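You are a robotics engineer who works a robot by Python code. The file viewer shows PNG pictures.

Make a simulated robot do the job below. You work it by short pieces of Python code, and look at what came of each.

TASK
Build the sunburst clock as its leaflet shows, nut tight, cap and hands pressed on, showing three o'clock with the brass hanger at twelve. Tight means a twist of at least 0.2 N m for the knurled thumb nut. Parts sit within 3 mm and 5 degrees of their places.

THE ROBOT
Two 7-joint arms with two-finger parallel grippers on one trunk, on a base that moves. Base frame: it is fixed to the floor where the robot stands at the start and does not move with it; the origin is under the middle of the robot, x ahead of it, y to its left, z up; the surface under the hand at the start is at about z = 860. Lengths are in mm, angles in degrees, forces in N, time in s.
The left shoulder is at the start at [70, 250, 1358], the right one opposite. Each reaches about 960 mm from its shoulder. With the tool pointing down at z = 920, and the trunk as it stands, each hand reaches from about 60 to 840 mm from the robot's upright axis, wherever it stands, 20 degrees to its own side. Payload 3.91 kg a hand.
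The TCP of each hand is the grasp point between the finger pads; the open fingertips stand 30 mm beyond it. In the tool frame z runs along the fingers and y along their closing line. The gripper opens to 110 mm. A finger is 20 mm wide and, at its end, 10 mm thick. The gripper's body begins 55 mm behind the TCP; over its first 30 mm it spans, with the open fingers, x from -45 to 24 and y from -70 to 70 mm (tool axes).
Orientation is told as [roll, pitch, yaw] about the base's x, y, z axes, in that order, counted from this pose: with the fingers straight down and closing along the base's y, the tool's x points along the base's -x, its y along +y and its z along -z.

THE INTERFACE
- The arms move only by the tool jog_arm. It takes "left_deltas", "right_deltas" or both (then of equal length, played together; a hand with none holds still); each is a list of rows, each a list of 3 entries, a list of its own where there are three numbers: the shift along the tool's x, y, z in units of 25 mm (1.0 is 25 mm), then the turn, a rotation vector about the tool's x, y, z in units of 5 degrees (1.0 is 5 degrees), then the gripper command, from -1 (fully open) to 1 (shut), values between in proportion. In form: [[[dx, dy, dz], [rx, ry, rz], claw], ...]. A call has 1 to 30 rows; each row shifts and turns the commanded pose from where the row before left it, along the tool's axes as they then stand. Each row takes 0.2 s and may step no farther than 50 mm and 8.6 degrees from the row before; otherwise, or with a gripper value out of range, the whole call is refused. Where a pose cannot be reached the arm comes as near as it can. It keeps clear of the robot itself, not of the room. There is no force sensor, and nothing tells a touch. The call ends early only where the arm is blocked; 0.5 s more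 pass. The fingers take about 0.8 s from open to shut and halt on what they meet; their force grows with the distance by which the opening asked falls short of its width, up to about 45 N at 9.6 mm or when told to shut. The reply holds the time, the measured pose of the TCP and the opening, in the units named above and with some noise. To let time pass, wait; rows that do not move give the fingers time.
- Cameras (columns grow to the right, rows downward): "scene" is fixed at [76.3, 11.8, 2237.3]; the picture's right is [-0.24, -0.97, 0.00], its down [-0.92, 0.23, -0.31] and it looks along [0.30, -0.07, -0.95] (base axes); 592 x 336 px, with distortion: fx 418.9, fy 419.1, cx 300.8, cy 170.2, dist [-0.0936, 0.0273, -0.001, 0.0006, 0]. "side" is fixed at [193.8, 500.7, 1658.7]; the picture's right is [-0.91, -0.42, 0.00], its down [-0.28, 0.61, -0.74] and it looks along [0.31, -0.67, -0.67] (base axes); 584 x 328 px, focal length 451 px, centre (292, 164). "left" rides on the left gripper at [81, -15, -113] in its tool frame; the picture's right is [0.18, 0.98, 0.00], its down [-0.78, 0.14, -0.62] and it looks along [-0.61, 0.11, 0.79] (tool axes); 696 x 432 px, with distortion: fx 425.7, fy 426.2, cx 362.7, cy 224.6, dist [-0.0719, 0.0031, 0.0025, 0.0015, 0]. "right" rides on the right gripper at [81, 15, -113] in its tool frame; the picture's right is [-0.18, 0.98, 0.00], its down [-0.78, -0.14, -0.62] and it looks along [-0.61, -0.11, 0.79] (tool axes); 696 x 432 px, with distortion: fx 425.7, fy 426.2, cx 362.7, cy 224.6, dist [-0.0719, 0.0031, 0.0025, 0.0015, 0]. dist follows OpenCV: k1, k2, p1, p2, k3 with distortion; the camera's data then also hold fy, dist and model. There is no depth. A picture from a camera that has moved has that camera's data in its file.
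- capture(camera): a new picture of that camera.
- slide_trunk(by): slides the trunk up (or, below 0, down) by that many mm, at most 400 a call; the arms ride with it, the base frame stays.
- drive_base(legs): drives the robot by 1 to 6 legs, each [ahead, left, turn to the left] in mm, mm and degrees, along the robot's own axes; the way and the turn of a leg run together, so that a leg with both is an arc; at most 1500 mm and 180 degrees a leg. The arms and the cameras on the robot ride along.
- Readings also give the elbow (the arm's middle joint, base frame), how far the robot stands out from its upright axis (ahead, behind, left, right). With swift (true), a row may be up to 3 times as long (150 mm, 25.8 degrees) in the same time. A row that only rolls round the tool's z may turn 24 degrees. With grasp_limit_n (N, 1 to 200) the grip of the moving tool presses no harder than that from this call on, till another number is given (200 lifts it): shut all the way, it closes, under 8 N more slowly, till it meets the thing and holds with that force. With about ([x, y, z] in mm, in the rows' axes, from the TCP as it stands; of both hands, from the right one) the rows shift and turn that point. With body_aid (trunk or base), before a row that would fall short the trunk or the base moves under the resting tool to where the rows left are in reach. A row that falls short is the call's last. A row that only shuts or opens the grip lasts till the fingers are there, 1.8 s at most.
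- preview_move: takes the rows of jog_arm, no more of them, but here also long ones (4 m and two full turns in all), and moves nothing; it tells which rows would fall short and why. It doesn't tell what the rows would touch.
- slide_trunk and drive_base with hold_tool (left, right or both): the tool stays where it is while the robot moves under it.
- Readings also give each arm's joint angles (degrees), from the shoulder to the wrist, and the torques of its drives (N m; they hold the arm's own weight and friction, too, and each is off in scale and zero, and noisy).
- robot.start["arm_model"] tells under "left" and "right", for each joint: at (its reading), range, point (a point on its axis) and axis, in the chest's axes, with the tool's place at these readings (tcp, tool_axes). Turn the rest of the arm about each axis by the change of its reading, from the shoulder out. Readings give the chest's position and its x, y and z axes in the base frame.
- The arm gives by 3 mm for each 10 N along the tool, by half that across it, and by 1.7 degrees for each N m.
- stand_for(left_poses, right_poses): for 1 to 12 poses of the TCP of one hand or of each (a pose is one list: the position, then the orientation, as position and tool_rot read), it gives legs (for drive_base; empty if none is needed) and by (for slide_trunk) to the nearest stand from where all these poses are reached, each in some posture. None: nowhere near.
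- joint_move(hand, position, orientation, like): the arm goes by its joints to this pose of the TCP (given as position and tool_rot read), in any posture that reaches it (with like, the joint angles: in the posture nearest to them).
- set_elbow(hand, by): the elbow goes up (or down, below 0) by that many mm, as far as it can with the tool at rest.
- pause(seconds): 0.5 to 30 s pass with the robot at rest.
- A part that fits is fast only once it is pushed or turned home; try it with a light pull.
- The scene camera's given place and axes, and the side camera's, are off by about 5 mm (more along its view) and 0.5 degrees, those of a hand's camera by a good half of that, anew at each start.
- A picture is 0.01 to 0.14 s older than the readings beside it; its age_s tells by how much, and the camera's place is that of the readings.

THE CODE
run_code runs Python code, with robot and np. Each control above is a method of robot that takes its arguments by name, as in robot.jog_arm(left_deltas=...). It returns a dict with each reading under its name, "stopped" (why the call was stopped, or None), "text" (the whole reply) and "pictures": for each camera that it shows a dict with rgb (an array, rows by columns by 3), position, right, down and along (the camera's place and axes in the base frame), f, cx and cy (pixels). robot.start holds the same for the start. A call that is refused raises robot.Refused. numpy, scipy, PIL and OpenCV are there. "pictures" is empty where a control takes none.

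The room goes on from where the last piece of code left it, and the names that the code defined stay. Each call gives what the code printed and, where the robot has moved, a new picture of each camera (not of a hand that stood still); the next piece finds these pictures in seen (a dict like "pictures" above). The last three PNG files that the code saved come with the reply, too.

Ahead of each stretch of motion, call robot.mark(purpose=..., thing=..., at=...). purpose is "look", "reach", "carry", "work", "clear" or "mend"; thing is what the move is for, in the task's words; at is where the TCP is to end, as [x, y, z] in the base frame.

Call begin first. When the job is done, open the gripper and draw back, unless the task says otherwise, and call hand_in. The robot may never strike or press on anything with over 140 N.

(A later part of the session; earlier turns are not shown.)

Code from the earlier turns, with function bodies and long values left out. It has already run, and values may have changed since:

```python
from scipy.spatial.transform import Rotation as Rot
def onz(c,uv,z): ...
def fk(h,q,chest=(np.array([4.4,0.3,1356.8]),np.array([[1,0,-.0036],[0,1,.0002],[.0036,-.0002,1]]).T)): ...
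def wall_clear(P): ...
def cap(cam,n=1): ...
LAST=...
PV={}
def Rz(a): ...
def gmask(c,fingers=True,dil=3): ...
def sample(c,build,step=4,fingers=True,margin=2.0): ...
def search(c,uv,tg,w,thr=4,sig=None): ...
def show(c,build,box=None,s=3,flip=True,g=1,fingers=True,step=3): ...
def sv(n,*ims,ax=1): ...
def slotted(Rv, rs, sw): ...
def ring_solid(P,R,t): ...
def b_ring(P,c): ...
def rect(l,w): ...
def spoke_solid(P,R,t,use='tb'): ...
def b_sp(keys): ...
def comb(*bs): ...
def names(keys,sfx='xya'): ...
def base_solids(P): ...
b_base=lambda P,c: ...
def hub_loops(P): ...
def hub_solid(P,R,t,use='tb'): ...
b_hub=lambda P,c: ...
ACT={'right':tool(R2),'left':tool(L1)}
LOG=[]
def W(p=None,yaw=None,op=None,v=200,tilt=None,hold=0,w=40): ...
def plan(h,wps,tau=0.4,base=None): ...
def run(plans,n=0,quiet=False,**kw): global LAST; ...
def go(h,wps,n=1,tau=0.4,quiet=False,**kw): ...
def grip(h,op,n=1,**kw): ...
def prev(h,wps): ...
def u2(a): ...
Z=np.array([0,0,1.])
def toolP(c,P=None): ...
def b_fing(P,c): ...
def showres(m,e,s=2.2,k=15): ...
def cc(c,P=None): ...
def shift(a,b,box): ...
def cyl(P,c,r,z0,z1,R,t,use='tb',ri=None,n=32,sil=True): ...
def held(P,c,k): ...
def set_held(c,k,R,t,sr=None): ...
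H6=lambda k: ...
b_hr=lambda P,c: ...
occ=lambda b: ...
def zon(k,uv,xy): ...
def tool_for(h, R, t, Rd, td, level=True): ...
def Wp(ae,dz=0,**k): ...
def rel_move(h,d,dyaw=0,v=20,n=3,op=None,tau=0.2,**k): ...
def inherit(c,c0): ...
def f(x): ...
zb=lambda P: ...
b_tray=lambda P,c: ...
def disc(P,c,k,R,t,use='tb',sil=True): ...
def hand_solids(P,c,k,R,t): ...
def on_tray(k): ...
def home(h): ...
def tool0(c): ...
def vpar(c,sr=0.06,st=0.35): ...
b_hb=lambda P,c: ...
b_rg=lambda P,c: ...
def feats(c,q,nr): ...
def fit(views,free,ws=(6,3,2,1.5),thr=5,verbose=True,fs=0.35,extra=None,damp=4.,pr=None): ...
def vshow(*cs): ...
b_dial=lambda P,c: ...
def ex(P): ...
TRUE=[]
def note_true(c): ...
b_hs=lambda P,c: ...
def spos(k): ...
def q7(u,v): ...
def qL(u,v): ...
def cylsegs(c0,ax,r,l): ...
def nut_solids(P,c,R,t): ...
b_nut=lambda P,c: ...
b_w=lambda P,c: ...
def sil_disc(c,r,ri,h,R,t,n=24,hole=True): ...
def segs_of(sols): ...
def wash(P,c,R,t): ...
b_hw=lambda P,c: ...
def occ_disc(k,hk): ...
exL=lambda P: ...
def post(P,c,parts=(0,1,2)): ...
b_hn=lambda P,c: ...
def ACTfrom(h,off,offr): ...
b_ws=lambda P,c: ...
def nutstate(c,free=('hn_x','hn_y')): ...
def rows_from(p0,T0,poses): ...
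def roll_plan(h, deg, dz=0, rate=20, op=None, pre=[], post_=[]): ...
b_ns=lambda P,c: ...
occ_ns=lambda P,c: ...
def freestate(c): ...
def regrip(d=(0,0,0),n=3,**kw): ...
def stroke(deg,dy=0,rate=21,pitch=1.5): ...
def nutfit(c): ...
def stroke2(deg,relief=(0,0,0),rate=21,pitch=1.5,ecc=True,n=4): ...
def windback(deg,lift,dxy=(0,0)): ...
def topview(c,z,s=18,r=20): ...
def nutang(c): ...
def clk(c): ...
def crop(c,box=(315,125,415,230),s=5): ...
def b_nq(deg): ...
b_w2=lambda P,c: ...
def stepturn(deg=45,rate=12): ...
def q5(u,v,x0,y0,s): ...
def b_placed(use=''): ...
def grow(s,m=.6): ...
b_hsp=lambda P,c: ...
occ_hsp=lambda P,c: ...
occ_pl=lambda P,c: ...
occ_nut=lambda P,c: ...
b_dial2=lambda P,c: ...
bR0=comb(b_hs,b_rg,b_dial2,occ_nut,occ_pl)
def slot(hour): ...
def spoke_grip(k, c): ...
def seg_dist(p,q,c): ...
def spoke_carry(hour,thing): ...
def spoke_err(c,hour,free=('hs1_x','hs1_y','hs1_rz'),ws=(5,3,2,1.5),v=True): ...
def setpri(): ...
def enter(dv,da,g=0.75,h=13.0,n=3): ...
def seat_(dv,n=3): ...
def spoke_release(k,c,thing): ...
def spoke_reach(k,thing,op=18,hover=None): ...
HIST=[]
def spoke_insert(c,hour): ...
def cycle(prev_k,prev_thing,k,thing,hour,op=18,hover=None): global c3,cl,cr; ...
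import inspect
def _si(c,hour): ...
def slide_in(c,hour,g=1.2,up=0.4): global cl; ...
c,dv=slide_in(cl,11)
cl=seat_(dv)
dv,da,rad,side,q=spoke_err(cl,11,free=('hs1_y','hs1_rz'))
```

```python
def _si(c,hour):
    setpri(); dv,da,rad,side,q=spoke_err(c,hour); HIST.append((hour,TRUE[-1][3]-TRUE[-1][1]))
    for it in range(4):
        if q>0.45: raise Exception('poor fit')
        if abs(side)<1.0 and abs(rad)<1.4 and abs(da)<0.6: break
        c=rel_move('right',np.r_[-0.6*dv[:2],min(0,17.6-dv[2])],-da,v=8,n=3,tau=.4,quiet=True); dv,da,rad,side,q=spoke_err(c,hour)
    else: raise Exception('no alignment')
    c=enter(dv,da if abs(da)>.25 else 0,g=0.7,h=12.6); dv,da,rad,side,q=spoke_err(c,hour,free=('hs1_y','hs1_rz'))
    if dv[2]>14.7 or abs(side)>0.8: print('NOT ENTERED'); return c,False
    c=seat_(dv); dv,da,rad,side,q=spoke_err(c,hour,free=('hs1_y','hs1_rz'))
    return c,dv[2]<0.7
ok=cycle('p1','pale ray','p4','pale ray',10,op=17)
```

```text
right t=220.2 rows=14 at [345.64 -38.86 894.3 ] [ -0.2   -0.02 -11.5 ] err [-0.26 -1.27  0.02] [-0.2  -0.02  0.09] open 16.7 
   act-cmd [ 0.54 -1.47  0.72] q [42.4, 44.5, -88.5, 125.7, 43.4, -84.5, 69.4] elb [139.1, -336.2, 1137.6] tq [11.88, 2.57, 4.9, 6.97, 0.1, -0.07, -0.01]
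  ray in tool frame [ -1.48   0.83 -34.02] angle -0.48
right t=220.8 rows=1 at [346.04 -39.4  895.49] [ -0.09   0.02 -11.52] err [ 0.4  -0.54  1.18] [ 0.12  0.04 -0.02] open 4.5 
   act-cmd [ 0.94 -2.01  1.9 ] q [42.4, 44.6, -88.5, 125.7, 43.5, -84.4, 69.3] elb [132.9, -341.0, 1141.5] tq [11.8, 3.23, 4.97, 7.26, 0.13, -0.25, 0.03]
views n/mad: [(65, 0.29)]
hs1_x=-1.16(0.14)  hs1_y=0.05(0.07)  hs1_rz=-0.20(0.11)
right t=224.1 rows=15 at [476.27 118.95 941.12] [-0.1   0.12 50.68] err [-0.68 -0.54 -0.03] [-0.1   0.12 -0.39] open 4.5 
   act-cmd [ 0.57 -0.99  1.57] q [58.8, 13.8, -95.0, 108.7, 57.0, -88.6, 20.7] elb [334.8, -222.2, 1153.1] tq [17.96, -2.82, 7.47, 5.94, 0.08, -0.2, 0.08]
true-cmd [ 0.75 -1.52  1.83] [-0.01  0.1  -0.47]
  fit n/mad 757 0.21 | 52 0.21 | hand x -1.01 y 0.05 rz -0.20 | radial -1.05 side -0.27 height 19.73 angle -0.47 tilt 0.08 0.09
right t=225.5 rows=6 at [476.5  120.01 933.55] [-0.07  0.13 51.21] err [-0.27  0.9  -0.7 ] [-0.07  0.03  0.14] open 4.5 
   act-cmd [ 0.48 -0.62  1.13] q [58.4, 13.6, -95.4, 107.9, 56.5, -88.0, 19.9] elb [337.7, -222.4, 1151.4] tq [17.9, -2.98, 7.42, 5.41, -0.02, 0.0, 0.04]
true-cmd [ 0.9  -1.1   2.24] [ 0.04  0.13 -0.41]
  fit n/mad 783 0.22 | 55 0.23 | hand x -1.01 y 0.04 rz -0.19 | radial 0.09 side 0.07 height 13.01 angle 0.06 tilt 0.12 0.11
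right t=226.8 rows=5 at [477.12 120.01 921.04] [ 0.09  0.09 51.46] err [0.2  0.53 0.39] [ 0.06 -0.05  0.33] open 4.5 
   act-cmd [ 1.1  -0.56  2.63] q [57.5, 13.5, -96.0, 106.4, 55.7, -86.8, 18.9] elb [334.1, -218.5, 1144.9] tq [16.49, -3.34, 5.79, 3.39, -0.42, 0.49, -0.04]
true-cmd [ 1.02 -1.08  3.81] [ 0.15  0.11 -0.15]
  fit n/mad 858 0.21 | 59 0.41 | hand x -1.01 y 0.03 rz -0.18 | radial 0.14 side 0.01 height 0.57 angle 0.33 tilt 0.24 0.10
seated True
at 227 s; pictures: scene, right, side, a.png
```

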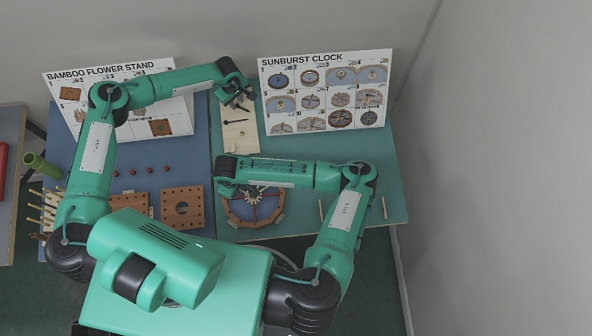

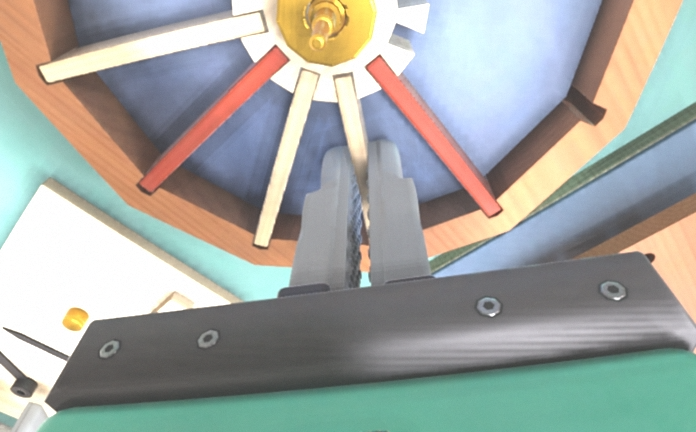

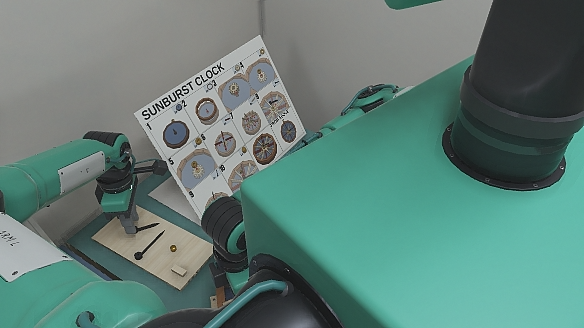

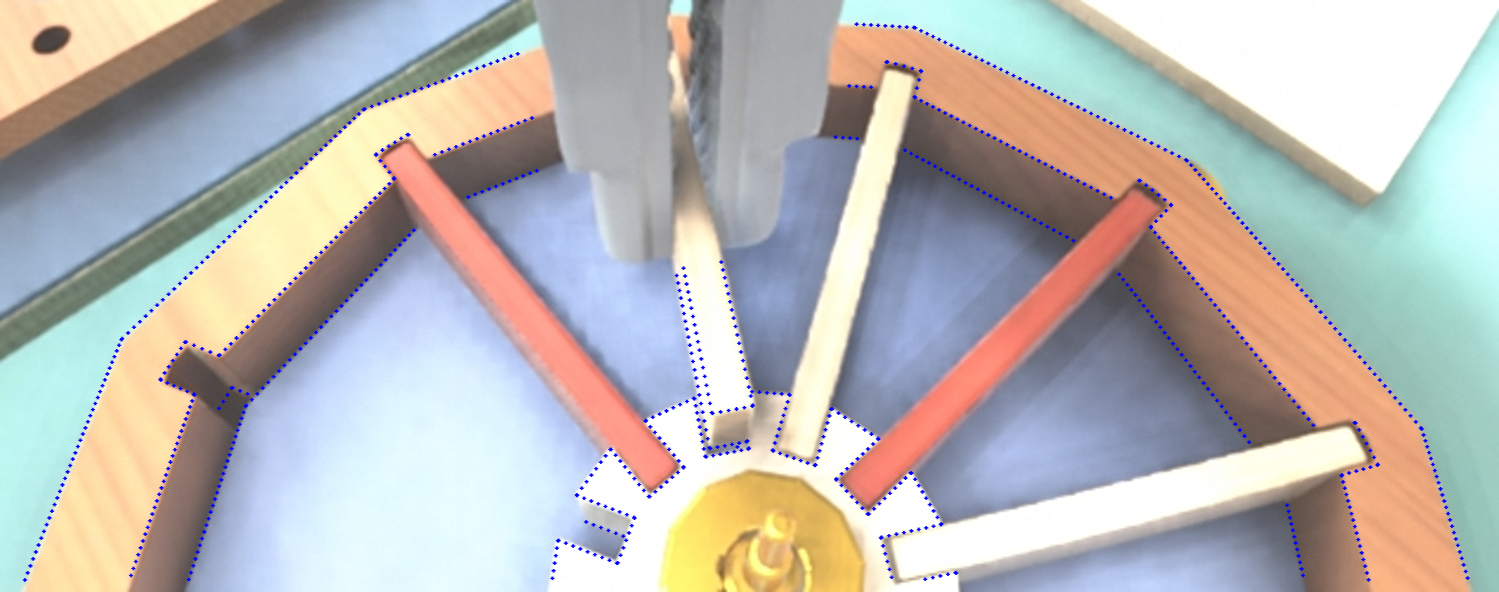

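```python
am=robot.start['arm_model']['right']
print([j['range'] for j in (am['joints'] if isinstance(am,dict) and 'joints' in am else am)] if True else '')
c0,ang,d=slot(8); print(c0,ang)
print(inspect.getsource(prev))
```

```text
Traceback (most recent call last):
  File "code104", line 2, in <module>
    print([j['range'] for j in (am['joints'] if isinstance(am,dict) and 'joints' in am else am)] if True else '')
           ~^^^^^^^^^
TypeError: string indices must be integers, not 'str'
at 227 s; pictures: none, as the robot has not moved
```

```python
print(am.keys(), am.get('range'))
c0,ang,d=slot(8); print(c0,ang)
```

```text
dict_keys(['at', 'range', 'point', 'axis', 'slides', 'tcp', 'tool_axes']) [[-66.0, 170.0], [-23.0, 147.0], [-147.0, 147.0], [2.0, 144.0], [-164.0, 164.0], [-115.0, 115.0], [-172.0, 172.0]]
[419.62 127.77 887.63] -69.12488545898364
at 227 s; pictures: none, as the robot has not moved
```

```python
OFFC=np.array([1.15,-0.5,1.6]); OFFP=np.array([0.8,-0.5,0.7])
ok=cycle('p4','pale ray','p5','pale ray',8,op=18)
```

```text
right t=232.3 rows=16 at [ 343.98 -129.86  895.45] [ 0.24 -0.02 -7.96] err [-0.36  0.89  1.16] [ 0.24 -0.02  0.22] open 17.8 
   act-cmd [0.44 0.39 1.86] q [44.5, 56.2, -86.3, 123.3, 49.4, -76.1, 54.1] elb [83.1, -372.2, 1186.7] tq [11.61, 4.72, 5.34, 6.79, 0.03, -0.26, 0.04]
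  ray in tool frame [  0.43  -0.94 -35.16] angle -0.39
right t=232.9 rows=1 at [ 343.89 -129.59  895.56] [ 0.32  0.04 -7.95] err [-0.08  0.27  0.11] [0.08 0.07 0.  ] open 4.6 
   act-cmd [0.36 0.66 1.98] q [44.5, 56.2, -86.2, 123.3, 49.5, -76.1, 54.1] elb [83.1, -372.2, 1186.7] tq [12.03, 5.12, 5.27, 6.25, 0.11, -0.21, -0.01]
views n/mad: [(63, 0.33)]
hs1_x=0.59(0.15)  hs1_y=-0.03(0.07)  hs1_rz=-0.16(0.11)
right t=236.9 rows=15 at [420.43 127.01 940.52] [ -0.21   0.13 -68.86] err [ 1.05 -1.31 -1.77] [-0.21  0.13  0.07] open 4.6 
   act-cmd [ 2.2  -1.81 -0.17] q [45.7, 15.8, -87.1, 116.8, 47.2, -99.5, 139.6] elb [281.9, -215.6, 1082.0] tq [14.64, -3.18, 6.13, 7.43, 0.12, -0.08, 0.01]
true-cmd [ 1.92 -1.04  0.49] [-0.16  0.12 -0.05]
  fit n/mad 707 0.21 | 62 0.46 | hand x 0.79 y 0.03 rz -0.19 | radial -0.90 side -0.43 height 18.39 angle -0.04 tilt -0.48 0.08
right t=238.0 rows=5 at [418.09 128.95 937.88] [ -0.13   0.36 -68.97] err [-1.56  0.69  2.48] [0.03 0.24 0.01] open 4.6 
   act-cmd [ 0.37 -0.35  2.98] q [45.3, 16.0, -87.2, 116.8, 46.9, -99.1, 139.6] elb [277.3, -213.5, 1082.3] tq [13.54, -2.08, 4.59, 5.69, -0.16, -0.55, -0.03]
true-cmd [ 0.54 -0.09  3.74] [-0.08  0.37 -0.14]
  fit n/mad 681 0.22 | 61 0.46 | hand x 0.79 y -0.01 rz -0.18 | radial 1.26 side 0.81 height 15.85 angle -0.12 tilt -0.39 0.33
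NOT ENTERED
seated False
at 238 s; pictures: scene, right, side, a.png
```

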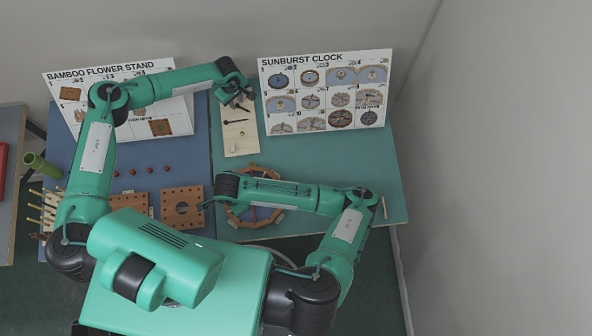

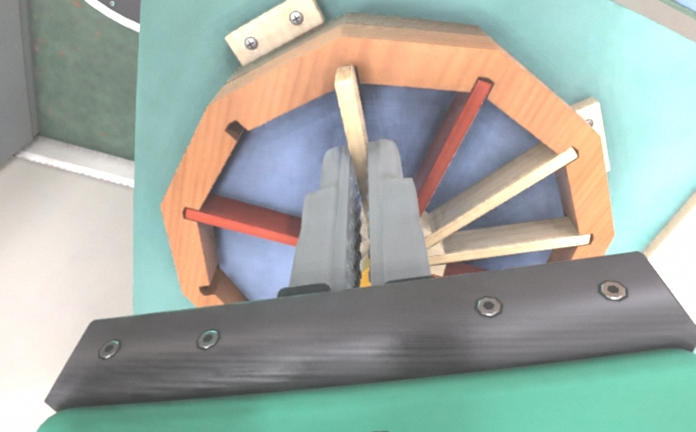

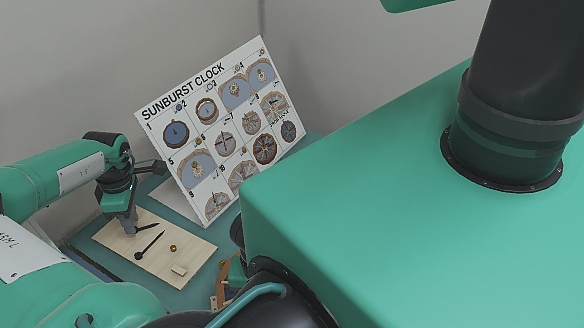

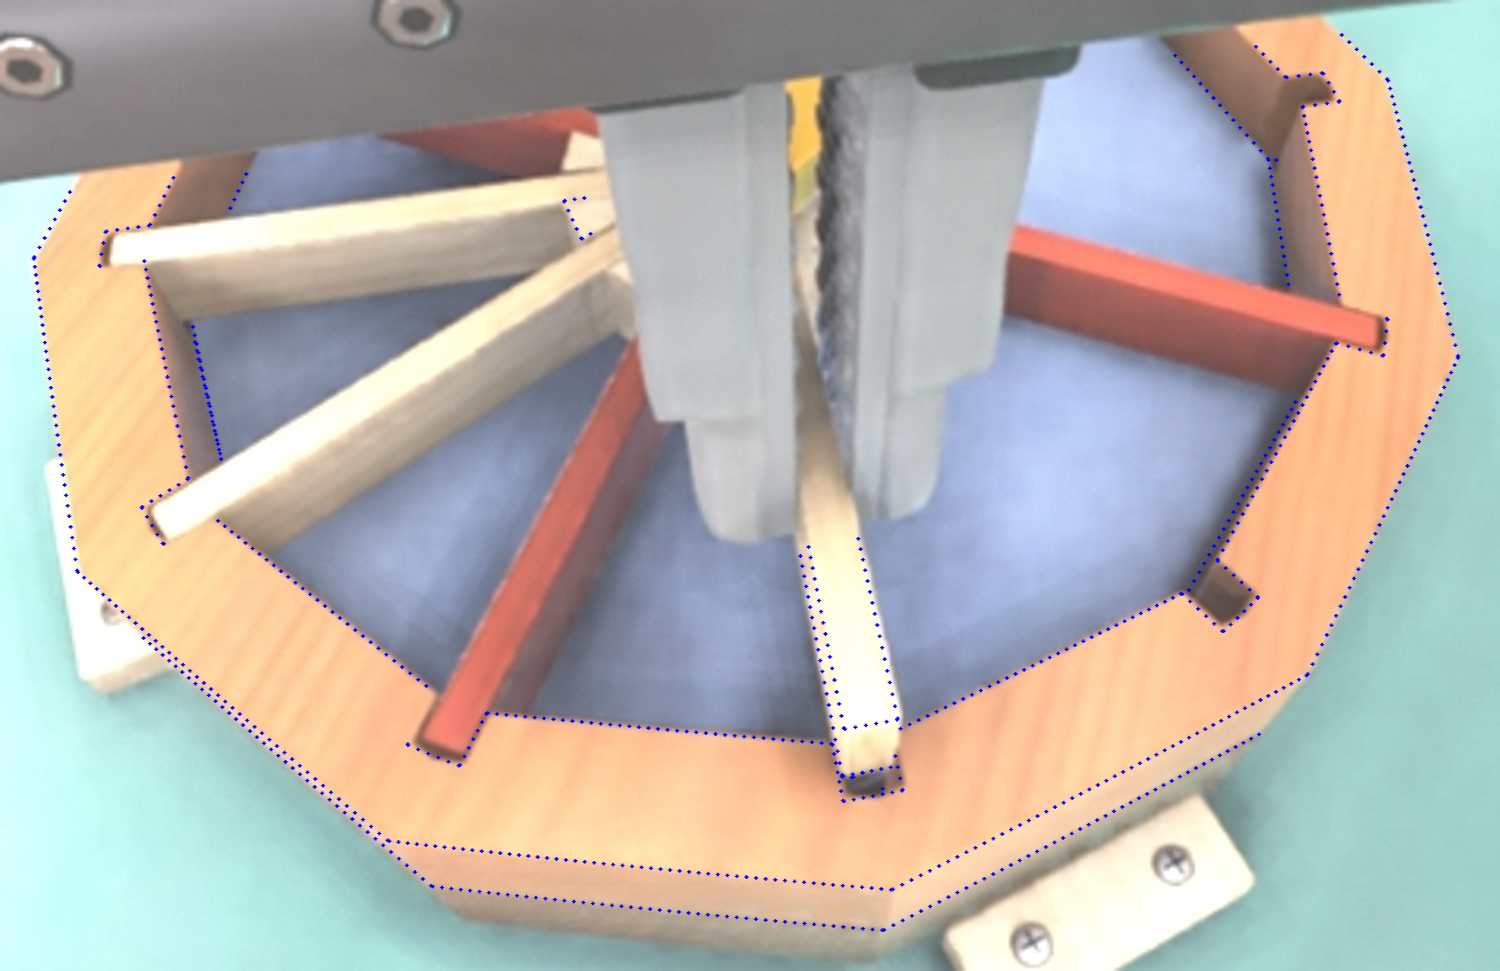

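```python
c,dv=slide_in(cl,8,g=0.85,up=0.2)
sv('a.png',show(c,comb(bR0,b_hsp)))
```

```text
true-cmd [ 0.54 -0.09  3.74] [-0.08  0.37 -0.14]
  fit n/mad 681 0.22 | 61 0.46 | hand x 0.79 y -0.01 rz -0.18 | radial 1.26 side 0.81 height 15.85 angle -0.12 tilt -0.39 0.33
right t=239.1 rows=4 at [420.43 127.9  936.4 ] [ -0.24   0.2  -68.91] err [ 1.14 -0.55 -2.45] [-0.17 -0.17  0.15] open 4.6 
   act-cmd [ 1.68 -0.65  1.29] q [45.4, 15.9, -87.2, 116.3, 46.9, -99.2, 139.4] elb [277.1, -208.9, 1083.8] tq [15.1, -3.15, 6.5, 6.13, -0.1, -0.16, 0.02]
true-cmd [ 1.09 -0.4   2.37] [-0.21  0.21 -0.04]
  fit n/mad 686 0.24 | 60 0.49 | hand x 0.79 y -0.02 rz -0.17 | radial -0.40 side -0.19 height 14.67 angle -0.01 tilt -0.53 0.17
at 239 s; pictures: scene, side, a.png
```

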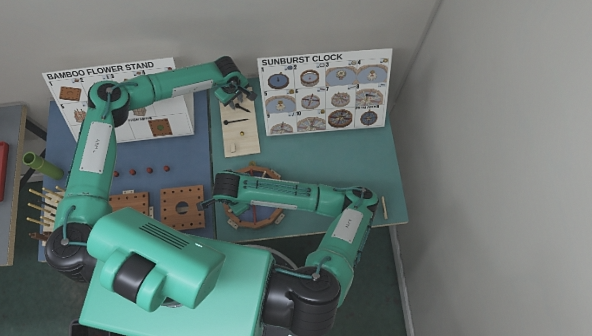

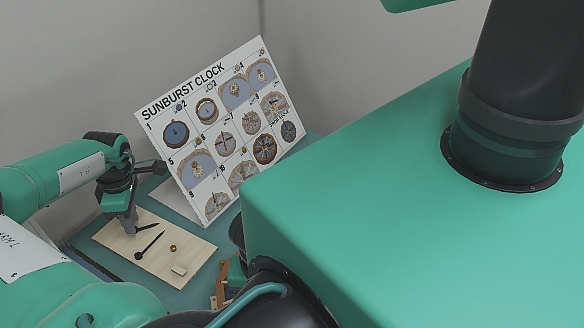

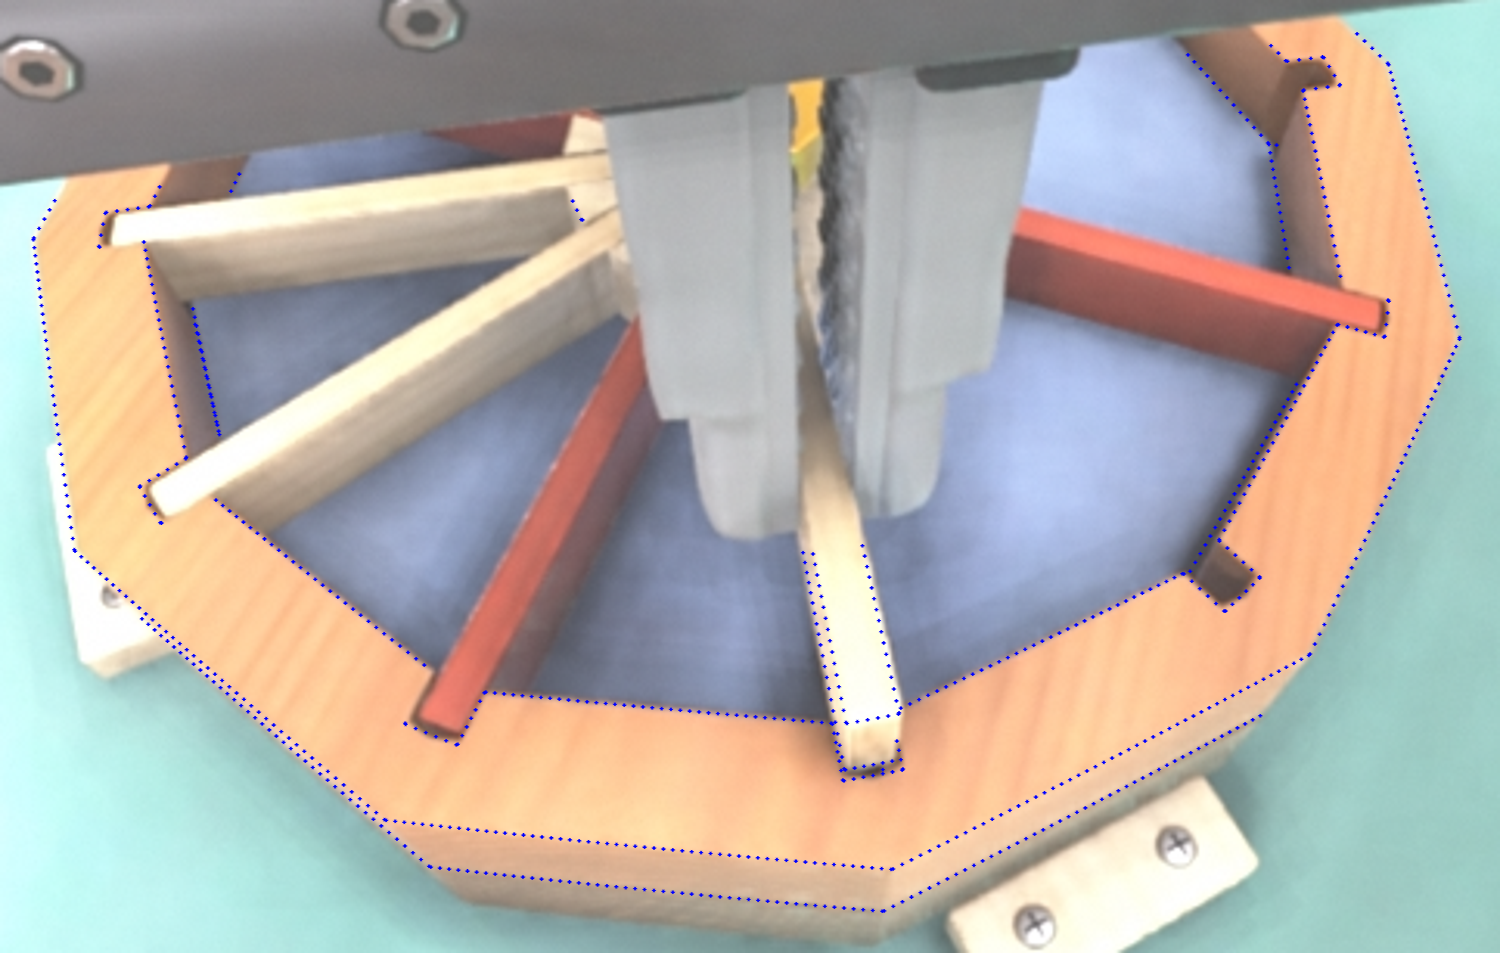

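```python
robot.mark(purpose='carry',thing='pale ray',at=(ACT['right'][0]-dv).tolist())
c=rel_move('right',[0,0,-4.5],v=20,tau=.2); dv,da,rad,side,q=spoke_err(c,8,free=('hs1_y','hs1_rz'))
if dv[2]<12.5:
    cl=seat_(dv); dv,da,rad,side,q=spoke_err(cl,8,free=('hs1_y','hs1_rz')); print(dv)
```

```text
right t=240.1 rows=3 at [419.68 128.05 932.92] [ -0.2    0.18 -68.95] err [-0.16 -0.1  -0.06] [ 0.02 -0.04  0.01] open 4.6 
   act-cmd [ 0.93 -0.5   2.31] q [45.1, 16.0, -87.5, 116.0, 46.5, -98.7, 139.2] elb [277.5, -210.7, 1082.3] tq [14.19, -2.85, 5.52, 6.92, -0.16, 0.04, 0.0]
true-cmd [ 0.77 -0.48  2.46] [-0.18  0.21 -0.06]
  fit n/mad 685 0.23 | 61 0.51 | hand x 0.79 y -0.06 rz -0.15 | radial -0.36 side 0.16 height 10.27 angle -0.01 tilt -0.50 0.16
right t=241.0 rows=4 at [420.18 127.27 922.27] [ -0.18   0.21 -68.88] err [ 0.65 -1.    0.48] [ 0.01 -0.    0.11] open 4.6 
   act-cmd [ 1.42 -1.48  2.94] q [44.4, 16.1, -88.0, 115.0, 45.5, -97.6, 138.5] elb [271.7, -213.2, 1079.3] tq [13.68, -2.47, 4.9, 5.96, -0.1, 0.07, -0.05]
true-cmd [ 0.7  -0.71  3.48] [-0.16  0.24  0.02]
  fit n/mad 672 0.23 | 55 0.58 | hand x 0.79 y -0.07 rz -0.15 | radial -0.35 side 0.22 height 0.01 angle 0.07 tilt -0.48 0.19
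[-0.08 -0.4   0.01]
at 241 s; pictures: scene, right, side
```

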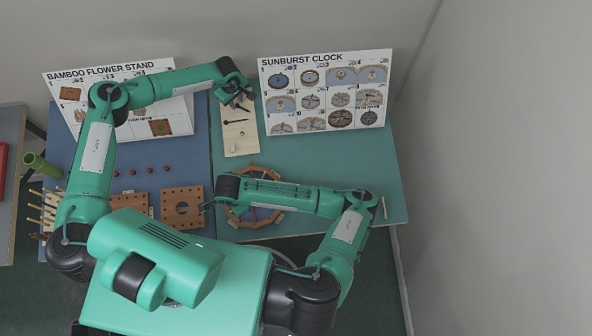

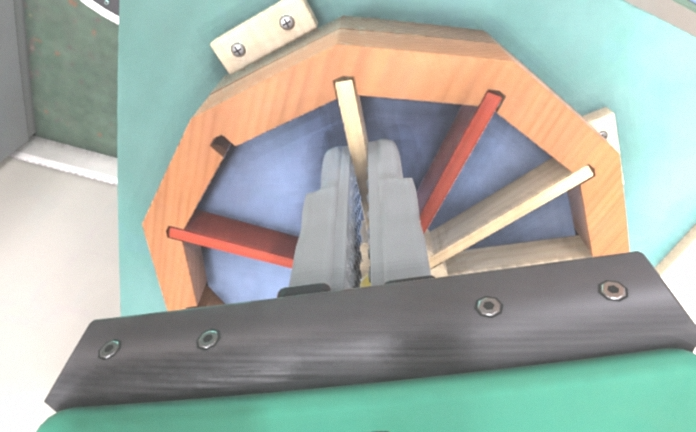

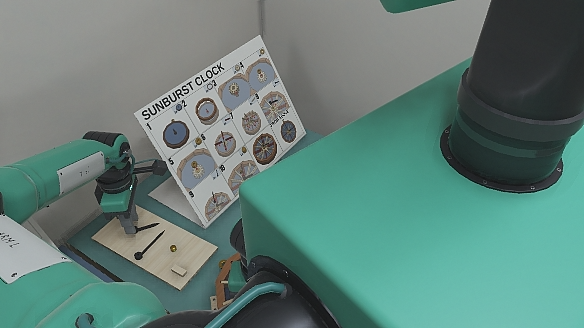

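```python
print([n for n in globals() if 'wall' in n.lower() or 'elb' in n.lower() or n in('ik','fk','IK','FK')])
cs=cap('scene',4)
for uv in [(392,240),(400,290),(408,334)]: print(uv,onz(cc(cs),np.array(uv,float),0))
for uv in [(408,222),(391,128)]: print(uv,onz(cc(cs),np.array(uv,float),860))
print(LAST['text'][-1500:])
for l in LOG:
    if l[0]=='right' and l[3][1]<-120: print(l[3],l[4],l[7])
```

```text
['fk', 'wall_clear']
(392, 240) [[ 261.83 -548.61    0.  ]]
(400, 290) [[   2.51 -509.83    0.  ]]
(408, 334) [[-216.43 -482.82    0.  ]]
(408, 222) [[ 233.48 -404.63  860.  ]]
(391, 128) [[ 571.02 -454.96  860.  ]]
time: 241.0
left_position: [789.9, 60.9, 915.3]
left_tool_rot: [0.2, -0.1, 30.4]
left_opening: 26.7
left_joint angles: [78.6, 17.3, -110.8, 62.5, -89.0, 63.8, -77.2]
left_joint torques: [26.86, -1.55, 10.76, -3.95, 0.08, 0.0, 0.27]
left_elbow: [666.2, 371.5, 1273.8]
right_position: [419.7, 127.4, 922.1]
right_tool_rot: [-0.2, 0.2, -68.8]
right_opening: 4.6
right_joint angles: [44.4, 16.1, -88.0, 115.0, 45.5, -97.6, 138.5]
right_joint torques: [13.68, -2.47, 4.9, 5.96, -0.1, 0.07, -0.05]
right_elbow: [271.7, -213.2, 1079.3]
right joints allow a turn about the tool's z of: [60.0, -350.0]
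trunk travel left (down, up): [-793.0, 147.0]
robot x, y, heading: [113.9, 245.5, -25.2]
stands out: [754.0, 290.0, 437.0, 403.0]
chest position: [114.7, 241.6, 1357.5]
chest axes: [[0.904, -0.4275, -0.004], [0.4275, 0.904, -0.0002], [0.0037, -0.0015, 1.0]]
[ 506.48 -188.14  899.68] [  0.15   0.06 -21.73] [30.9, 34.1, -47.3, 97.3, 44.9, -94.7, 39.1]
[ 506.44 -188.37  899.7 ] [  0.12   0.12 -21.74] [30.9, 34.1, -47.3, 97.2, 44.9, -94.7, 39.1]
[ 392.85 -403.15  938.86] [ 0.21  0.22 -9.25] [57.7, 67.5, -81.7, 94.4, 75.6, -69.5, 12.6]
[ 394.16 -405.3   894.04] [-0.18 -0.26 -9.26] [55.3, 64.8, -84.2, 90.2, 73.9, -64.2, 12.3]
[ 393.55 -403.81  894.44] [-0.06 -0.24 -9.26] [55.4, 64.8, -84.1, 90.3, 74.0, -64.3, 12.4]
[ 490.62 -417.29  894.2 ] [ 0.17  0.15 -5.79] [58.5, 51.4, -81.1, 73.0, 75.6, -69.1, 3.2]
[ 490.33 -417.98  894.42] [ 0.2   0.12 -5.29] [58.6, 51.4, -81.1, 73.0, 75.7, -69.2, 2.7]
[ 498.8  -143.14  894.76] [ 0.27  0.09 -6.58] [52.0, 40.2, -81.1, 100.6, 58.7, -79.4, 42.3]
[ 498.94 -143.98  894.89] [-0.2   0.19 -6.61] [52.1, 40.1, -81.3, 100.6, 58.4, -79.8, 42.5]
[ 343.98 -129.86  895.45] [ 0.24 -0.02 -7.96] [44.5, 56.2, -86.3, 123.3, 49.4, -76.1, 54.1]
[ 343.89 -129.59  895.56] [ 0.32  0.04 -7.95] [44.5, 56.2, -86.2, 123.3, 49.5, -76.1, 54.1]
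at 241 s; pictures: none, as the robot has not moved
```

```python
for k in ['p6','p7','p8']:
    g=spos(k); print(k, prev('right',[W(ACT['right'][0]+60*Z),W(g+60*Z,-8),W(g)])[:700])
```

```text
p6 every row is in reach
p7 every row is in reach
p8 every row is in reach
at 241 s; pictures: scene, side
```

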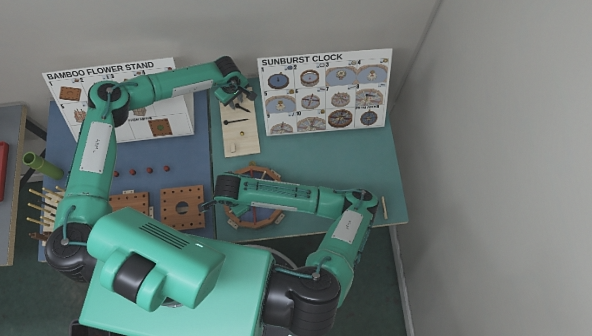

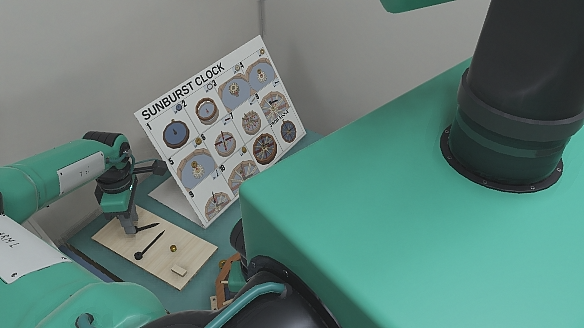

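```python
ch=(np.array([114.7,241.6,1357.5]),np.array([[0.904,-0.4275,-0.004],[0.4275,0.904,-0.0002],[0.0037,-0.0015,1.0]]).T)
t,T,pts,ax=fk('right',LAST['right_joint angles'],ch); print(t,pts[3])
def ikpath(h,q,poses):
    q=np.array(q,float); out=[]
    for p,Tt in poses:
        for it in range(6):
            t,T,pts,ax=fk(h,q,ch); J=np.r_[np.cross(ax,t-pts).T/300,ax.T]
            e=np.r_[(p-t)/300,Rot.from_matrix(Tt@T.T).as_rotvec()]; q+=np.degrees(np.linalg.pinv(J)@e)
        out.append((q.copy(),pts))
    return out
for q in ([57.7,67.5,-81.7,94.4,75.6,-69.5,12.6],[44.5,56.2,-86.3,123.3,49.4,-76.1,54.1]):
    t,T,pts,ax=fk('right',q,ch); print('visited',t,pts[3],wall_clear(pts[[1,3,5]]))
q5=[44.5,56.2,-86.3,123.3,49.4,-76.1,54.1]; t5,T5,_,_=fk('right',q5,ch)
for k in ['p6','p7','p8']:
    g=spos(k); o=ikpath('right',q5,[(t5+(g-t5)*s,T5) for s in np.linspace(0,1,12)]); print(k,o[-1][0],o[-1][1][3],wall_clear(o[-1][1][[1,3,5]]))
for l in LOG[-400:]:
    if l[0]=='right' and l[3][1]<-100: 
        t,T,pts,ax=fk('right',l[7],ch); print(l[3],t,pts[3],wall_clear(pts[3]))
```

```text
[415.64 128.88 924.82] [ 274.45 -211.83 1079.77]
visited [ 389.71 -401.56  944.64] [  44.28 -401.8  1268.87] [534.71 145.03 187.68]
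visited [ 339.85 -128.48  897.19] [  81.63 -374.52 1188.34] [534.71 176.68 452.32]
p6 [ 45.26  66.44 -85.37 119.13  55.05 -67.9   41.67] [  28.76 -390.85 1233.76] [534.71 154.02 362.26]
p7 [ 45.99  70.3  -84.79 115.34  59.19 -64.48  34.18] [   9.58 -394.13 1252.61] [534.71 148.42 314.44]
p8 [ 46.96  74.78 -83.99 107.85  66.42 -60.2   21.51] [ -12.72 -395.6  1274.8 ] [534.71 144.23 238.26]
[ 506.48 -188.14  899.68] [ 501.9  -186.56  900.76] [ 144.09 -283.31 1073.61] [274.83]
[ 506.44 -188.37  899.7 ] [ 501.81 -187.05  900.3 ] [ 144.09 -283.31 1073.61] [274.83]
[ 392.85 -403.15  938.86] [ 389.71 -401.56  944.64] [  44.28 -401.8  1268.87] [145.03]
[ 394.16 -405.3   894.04] [ 390.45 -402.05  898.84] [  56.58 -398.21 1252.45] [150.1]
[ 393.55 -403.81  894.44] [ 391.6  -401.53  900.37] [  56.76 -398.3  1252.75] [150.04]
[ 490.62 -417.29  894.2 ] [ 487.18 -415.77  895.96] [ 144.02 -380.77 1222.12] [178.09]
[ 490.33 -417.98  894.42] [ 487.59 -415.79  896.92] [ 144.23 -380.87 1222.51] [178.02]
[ 498.8  -143.14  894.76] [ 495.65 -141.78  897.5 ] [ 191.18 -339.84 1164.39] [224.47]
[ 498.94 -143.98  894.89] [ 495.13 -142.39  897.21] [ 191.99 -339.6  1164.51] [224.8]
[ 489.06 -108.53  893.32] [ 486.2  -107.39  896.41] [ 201.02 -332.59 1158.89] [232.87]
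[ 488.76 -108.72  893.43] [ 486.43 -107.23  897.  ] [ 200.49 -332.97 1159.14] [232.43]
[ 343.98 -129.86  895.45] [ 339.85 -128.48  897.19] [  81.63 -374.52 1188.34] [176.68]
[ 343.89 -129.59  895.56] [ 340.28 -128.44  897.62] [  81.65 -374.53 1188.37] [176.67]
at 241 s; pictures: none, as the robot has not moved
```

```python
cr=spoke_release('p5',cl,'pale ray')
c=spoke_reach('p6','pale ray',22)
vpar(c); fit([(c,b_sp(['p6']),dict(step=3,margin=1.5))],names(['p6']),ws=(10,6,3,2,1.5))
fit([(c,b_sp(['p7']),dict(step=3,margin=1.5))],names(['p7']),ws=(10,6,3,2,1.5))
sv('a.png',show(c,b_sp(['p6','p7','p8'])))
```

```text
right t=246.9 rows=17 at [ 320.87 -215.92  896.15] [-0.1  -0.12  5.82] err [0.89 0.84 1.87] [-0.1  -0.12 -0.08] open 21.7 
   act-cmd [1.69 0.34 2.57] q [54.0, 66.6, -95.9, 120.0, 55.3, -65.0, 31.0] elb [42.5, -396.4, 1253.8] tq [11.98, 5.14, 5.65, 4.51, 0.06, -0.34, 0.08]
views n/mad: [(185, 0.35)]
p6_x=321.35(0.13)  p6_y=-216.59(0.04)  p6_a=4.92(0.11)
views n/mad: [(190, 0.21)]
p7_x=313.78(0.14)  p7_y=-263.78(0.04)  p7_a=-8.39(0.09)
at 247 s; pictures: scene, right, side, a.png
```

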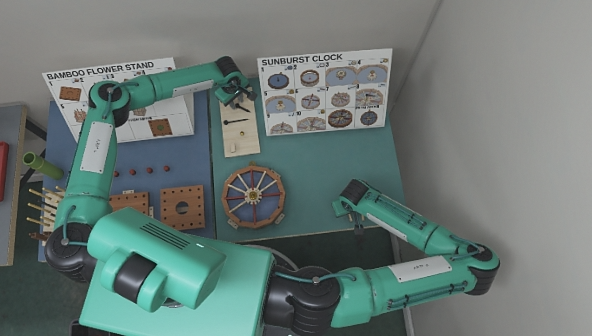

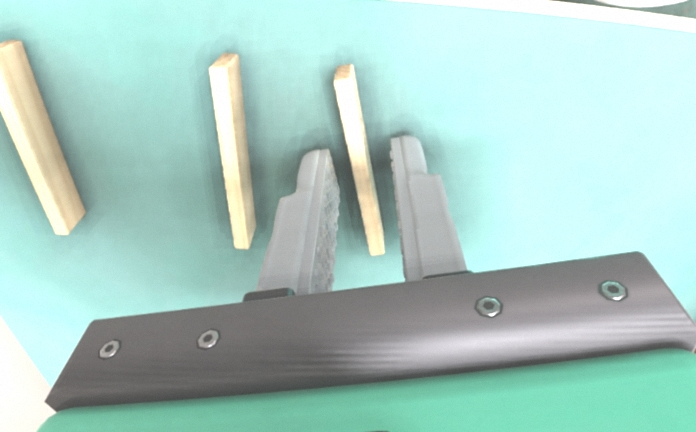

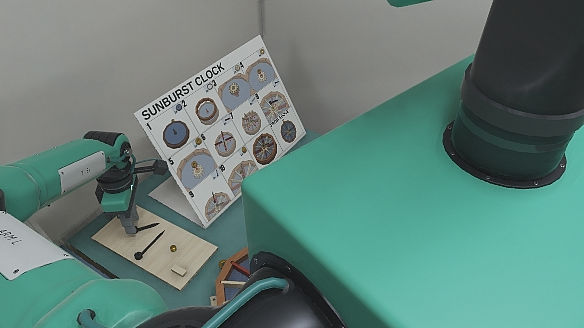

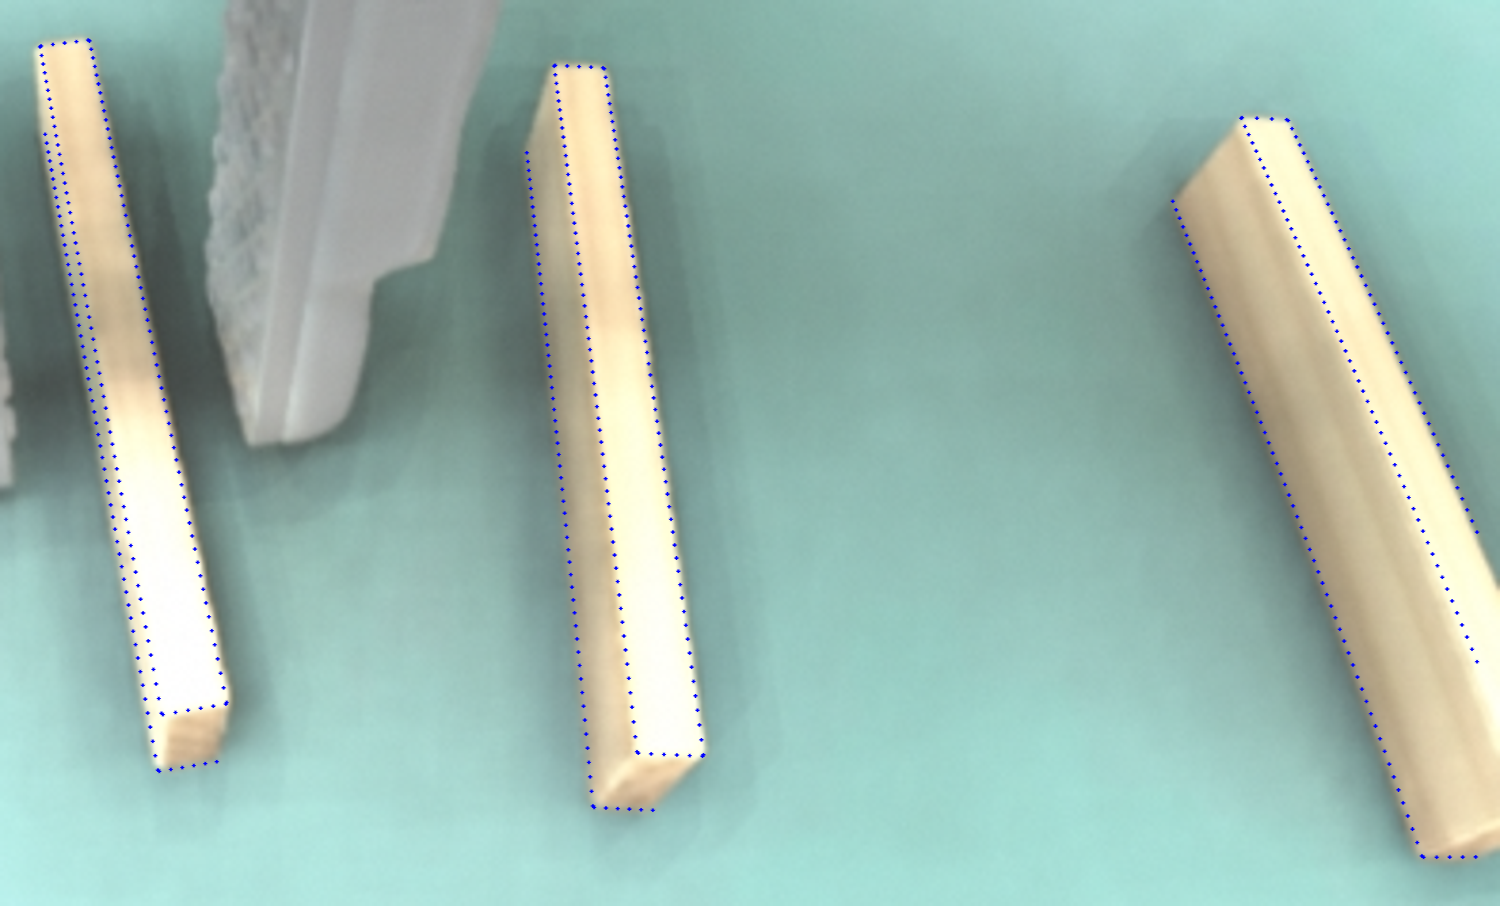

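```python
fit([(c,b_sp(['p8']),dict(step=3,margin=1.5))],names(['p8']),ws=(6,3,2,1.5))
setpri(); c2=spoke_grip('p6',c); PV['hs1_rz']=-0.2; PV['hs1_y']=0.03
c3=spoke_carry(7,'pale ray'); cl,ok=spoke_insert(c3,7); print('seated',ok)
sv('a.png',show(cl,comb(bR0,b_hsp)))
```

```text
views n/mad: [(168, 0.26)]
p8_x=300.18(0.22)  p8_y=-339.00(0.05)  p8_a=-7.87(0.13)
  ray in tool frame [  0.34  -0.65 -35.87] angle -0.9
right t=247.5 rows=1 at [ 320.84 -216.06  896.13] [-0.01 -0.11  5.81] err [-0.02 -0.14 -0.02] [ 0.08  0.01 -0.  ] open 4.8 
   act-cmd [1.67 0.2  2.55] q [54.0, 66.6, -95.9, 119.9, 55.4, -65.0, 30.9] elb [42.5, -396.4, 1253.8] tq [10.78, 5.88, 5.5, 4.62, 0.13, -0.21, 0.05]
views n/mad: [(64, 0.39)]
hs1_x=0.25(0.16)  hs1_y=-0.05(0.07)  hs1_rz=-0.16(0.11)
right t=251.9 rows=16 at [393.91 111.01 943.86] [  0.1    0.18 -38.86] err [-1.43  0.45  0.85] [0.1  0.18 0.02] open 4.8 
   act-cmd [-0.28 -0.05  2.45] q [49.5, 19.6, -92.4, 121.6, 48.9, -96.1, 114.0] elb [282.0, -241.1, 1107.5] tq [14.54, -2.72, 5.68, 6.73, 0.17, -0.22, 0.04]
true-cmd [-0.68  0.48  1.9 ] [0.14 0.19 0.01]
  fit n/mad 674 0.21 | 66 0.23 | hand x 0.57 y 0.00 rz -0.17 | radial 1.84 side 0.33 height 19.80 angle 0.03 tilt 0.15 0.30
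true-cmd [0.61 0.3  1.81] [0.1  0.19 0.08]
  fit n/mad 687 0.23 | 66 0.20 | hand x 0.54 y -0.00 rz -0.17 | radial -0.35 side -0.51 height 17.50 angle 0.07 tilt 0.11 0.29
right t=254.2 rows=4 at [395.27 109.38 936.05] [  0.23   0.36 -38.72] err [-0.1  -1.31 -0.06] [0.13 0.17 0.1 ] open 4.8 
   act-cmd [ 0.51 -1.01  1.75] q [49.2, 19.9, -92.5, 120.7, 48.5, -95.1, 113.0] elb [277.4, -241.3, 1105.9] tq [15.05, -0.75, 5.89, 5.48, -0.42, -0.43, 0.03]
true-cmd [ 0.65 -0.31  2.15] [0.24 0.35 0.18]
  fit n/mad 686 0.23 | 62 0.19 | hand x 0.54 y 0.02 rz -0.19 | radial -0.42 side 0.19 height 12.94 angle 0.15 tilt 0.25 0.46
right t=255.2 rows=4 at [395.82 110.   924.45] [  0.     0.21 -38.82] err [ 0.52 -0.29  1.94] [-0.24 -0.14 -0.09] open 4.8 
   act-cmd [ 1.16 -0.61  4.09] q [48.3, 19.9, -93.3, 119.4, 47.2, -94.0, 112.5] elb [274.6, -239.8, 1102.1] tq [15.21, -1.52, 6.03, 5.33, -0.37, -0.21, 0.02]
true-cmd [ 1.   -0.08  3.32] [0.05 0.23 0.02]
  fit n/mad 635 0.25 | 60 0.22 | hand x 0.54 y -0.07 rz -0.14 | radial -0.41 side -0.10 height 0.17 angle 0.05 tilt 0.06 0.34
seated True
at 255 s; pictures: scene, right, side, a.png
```

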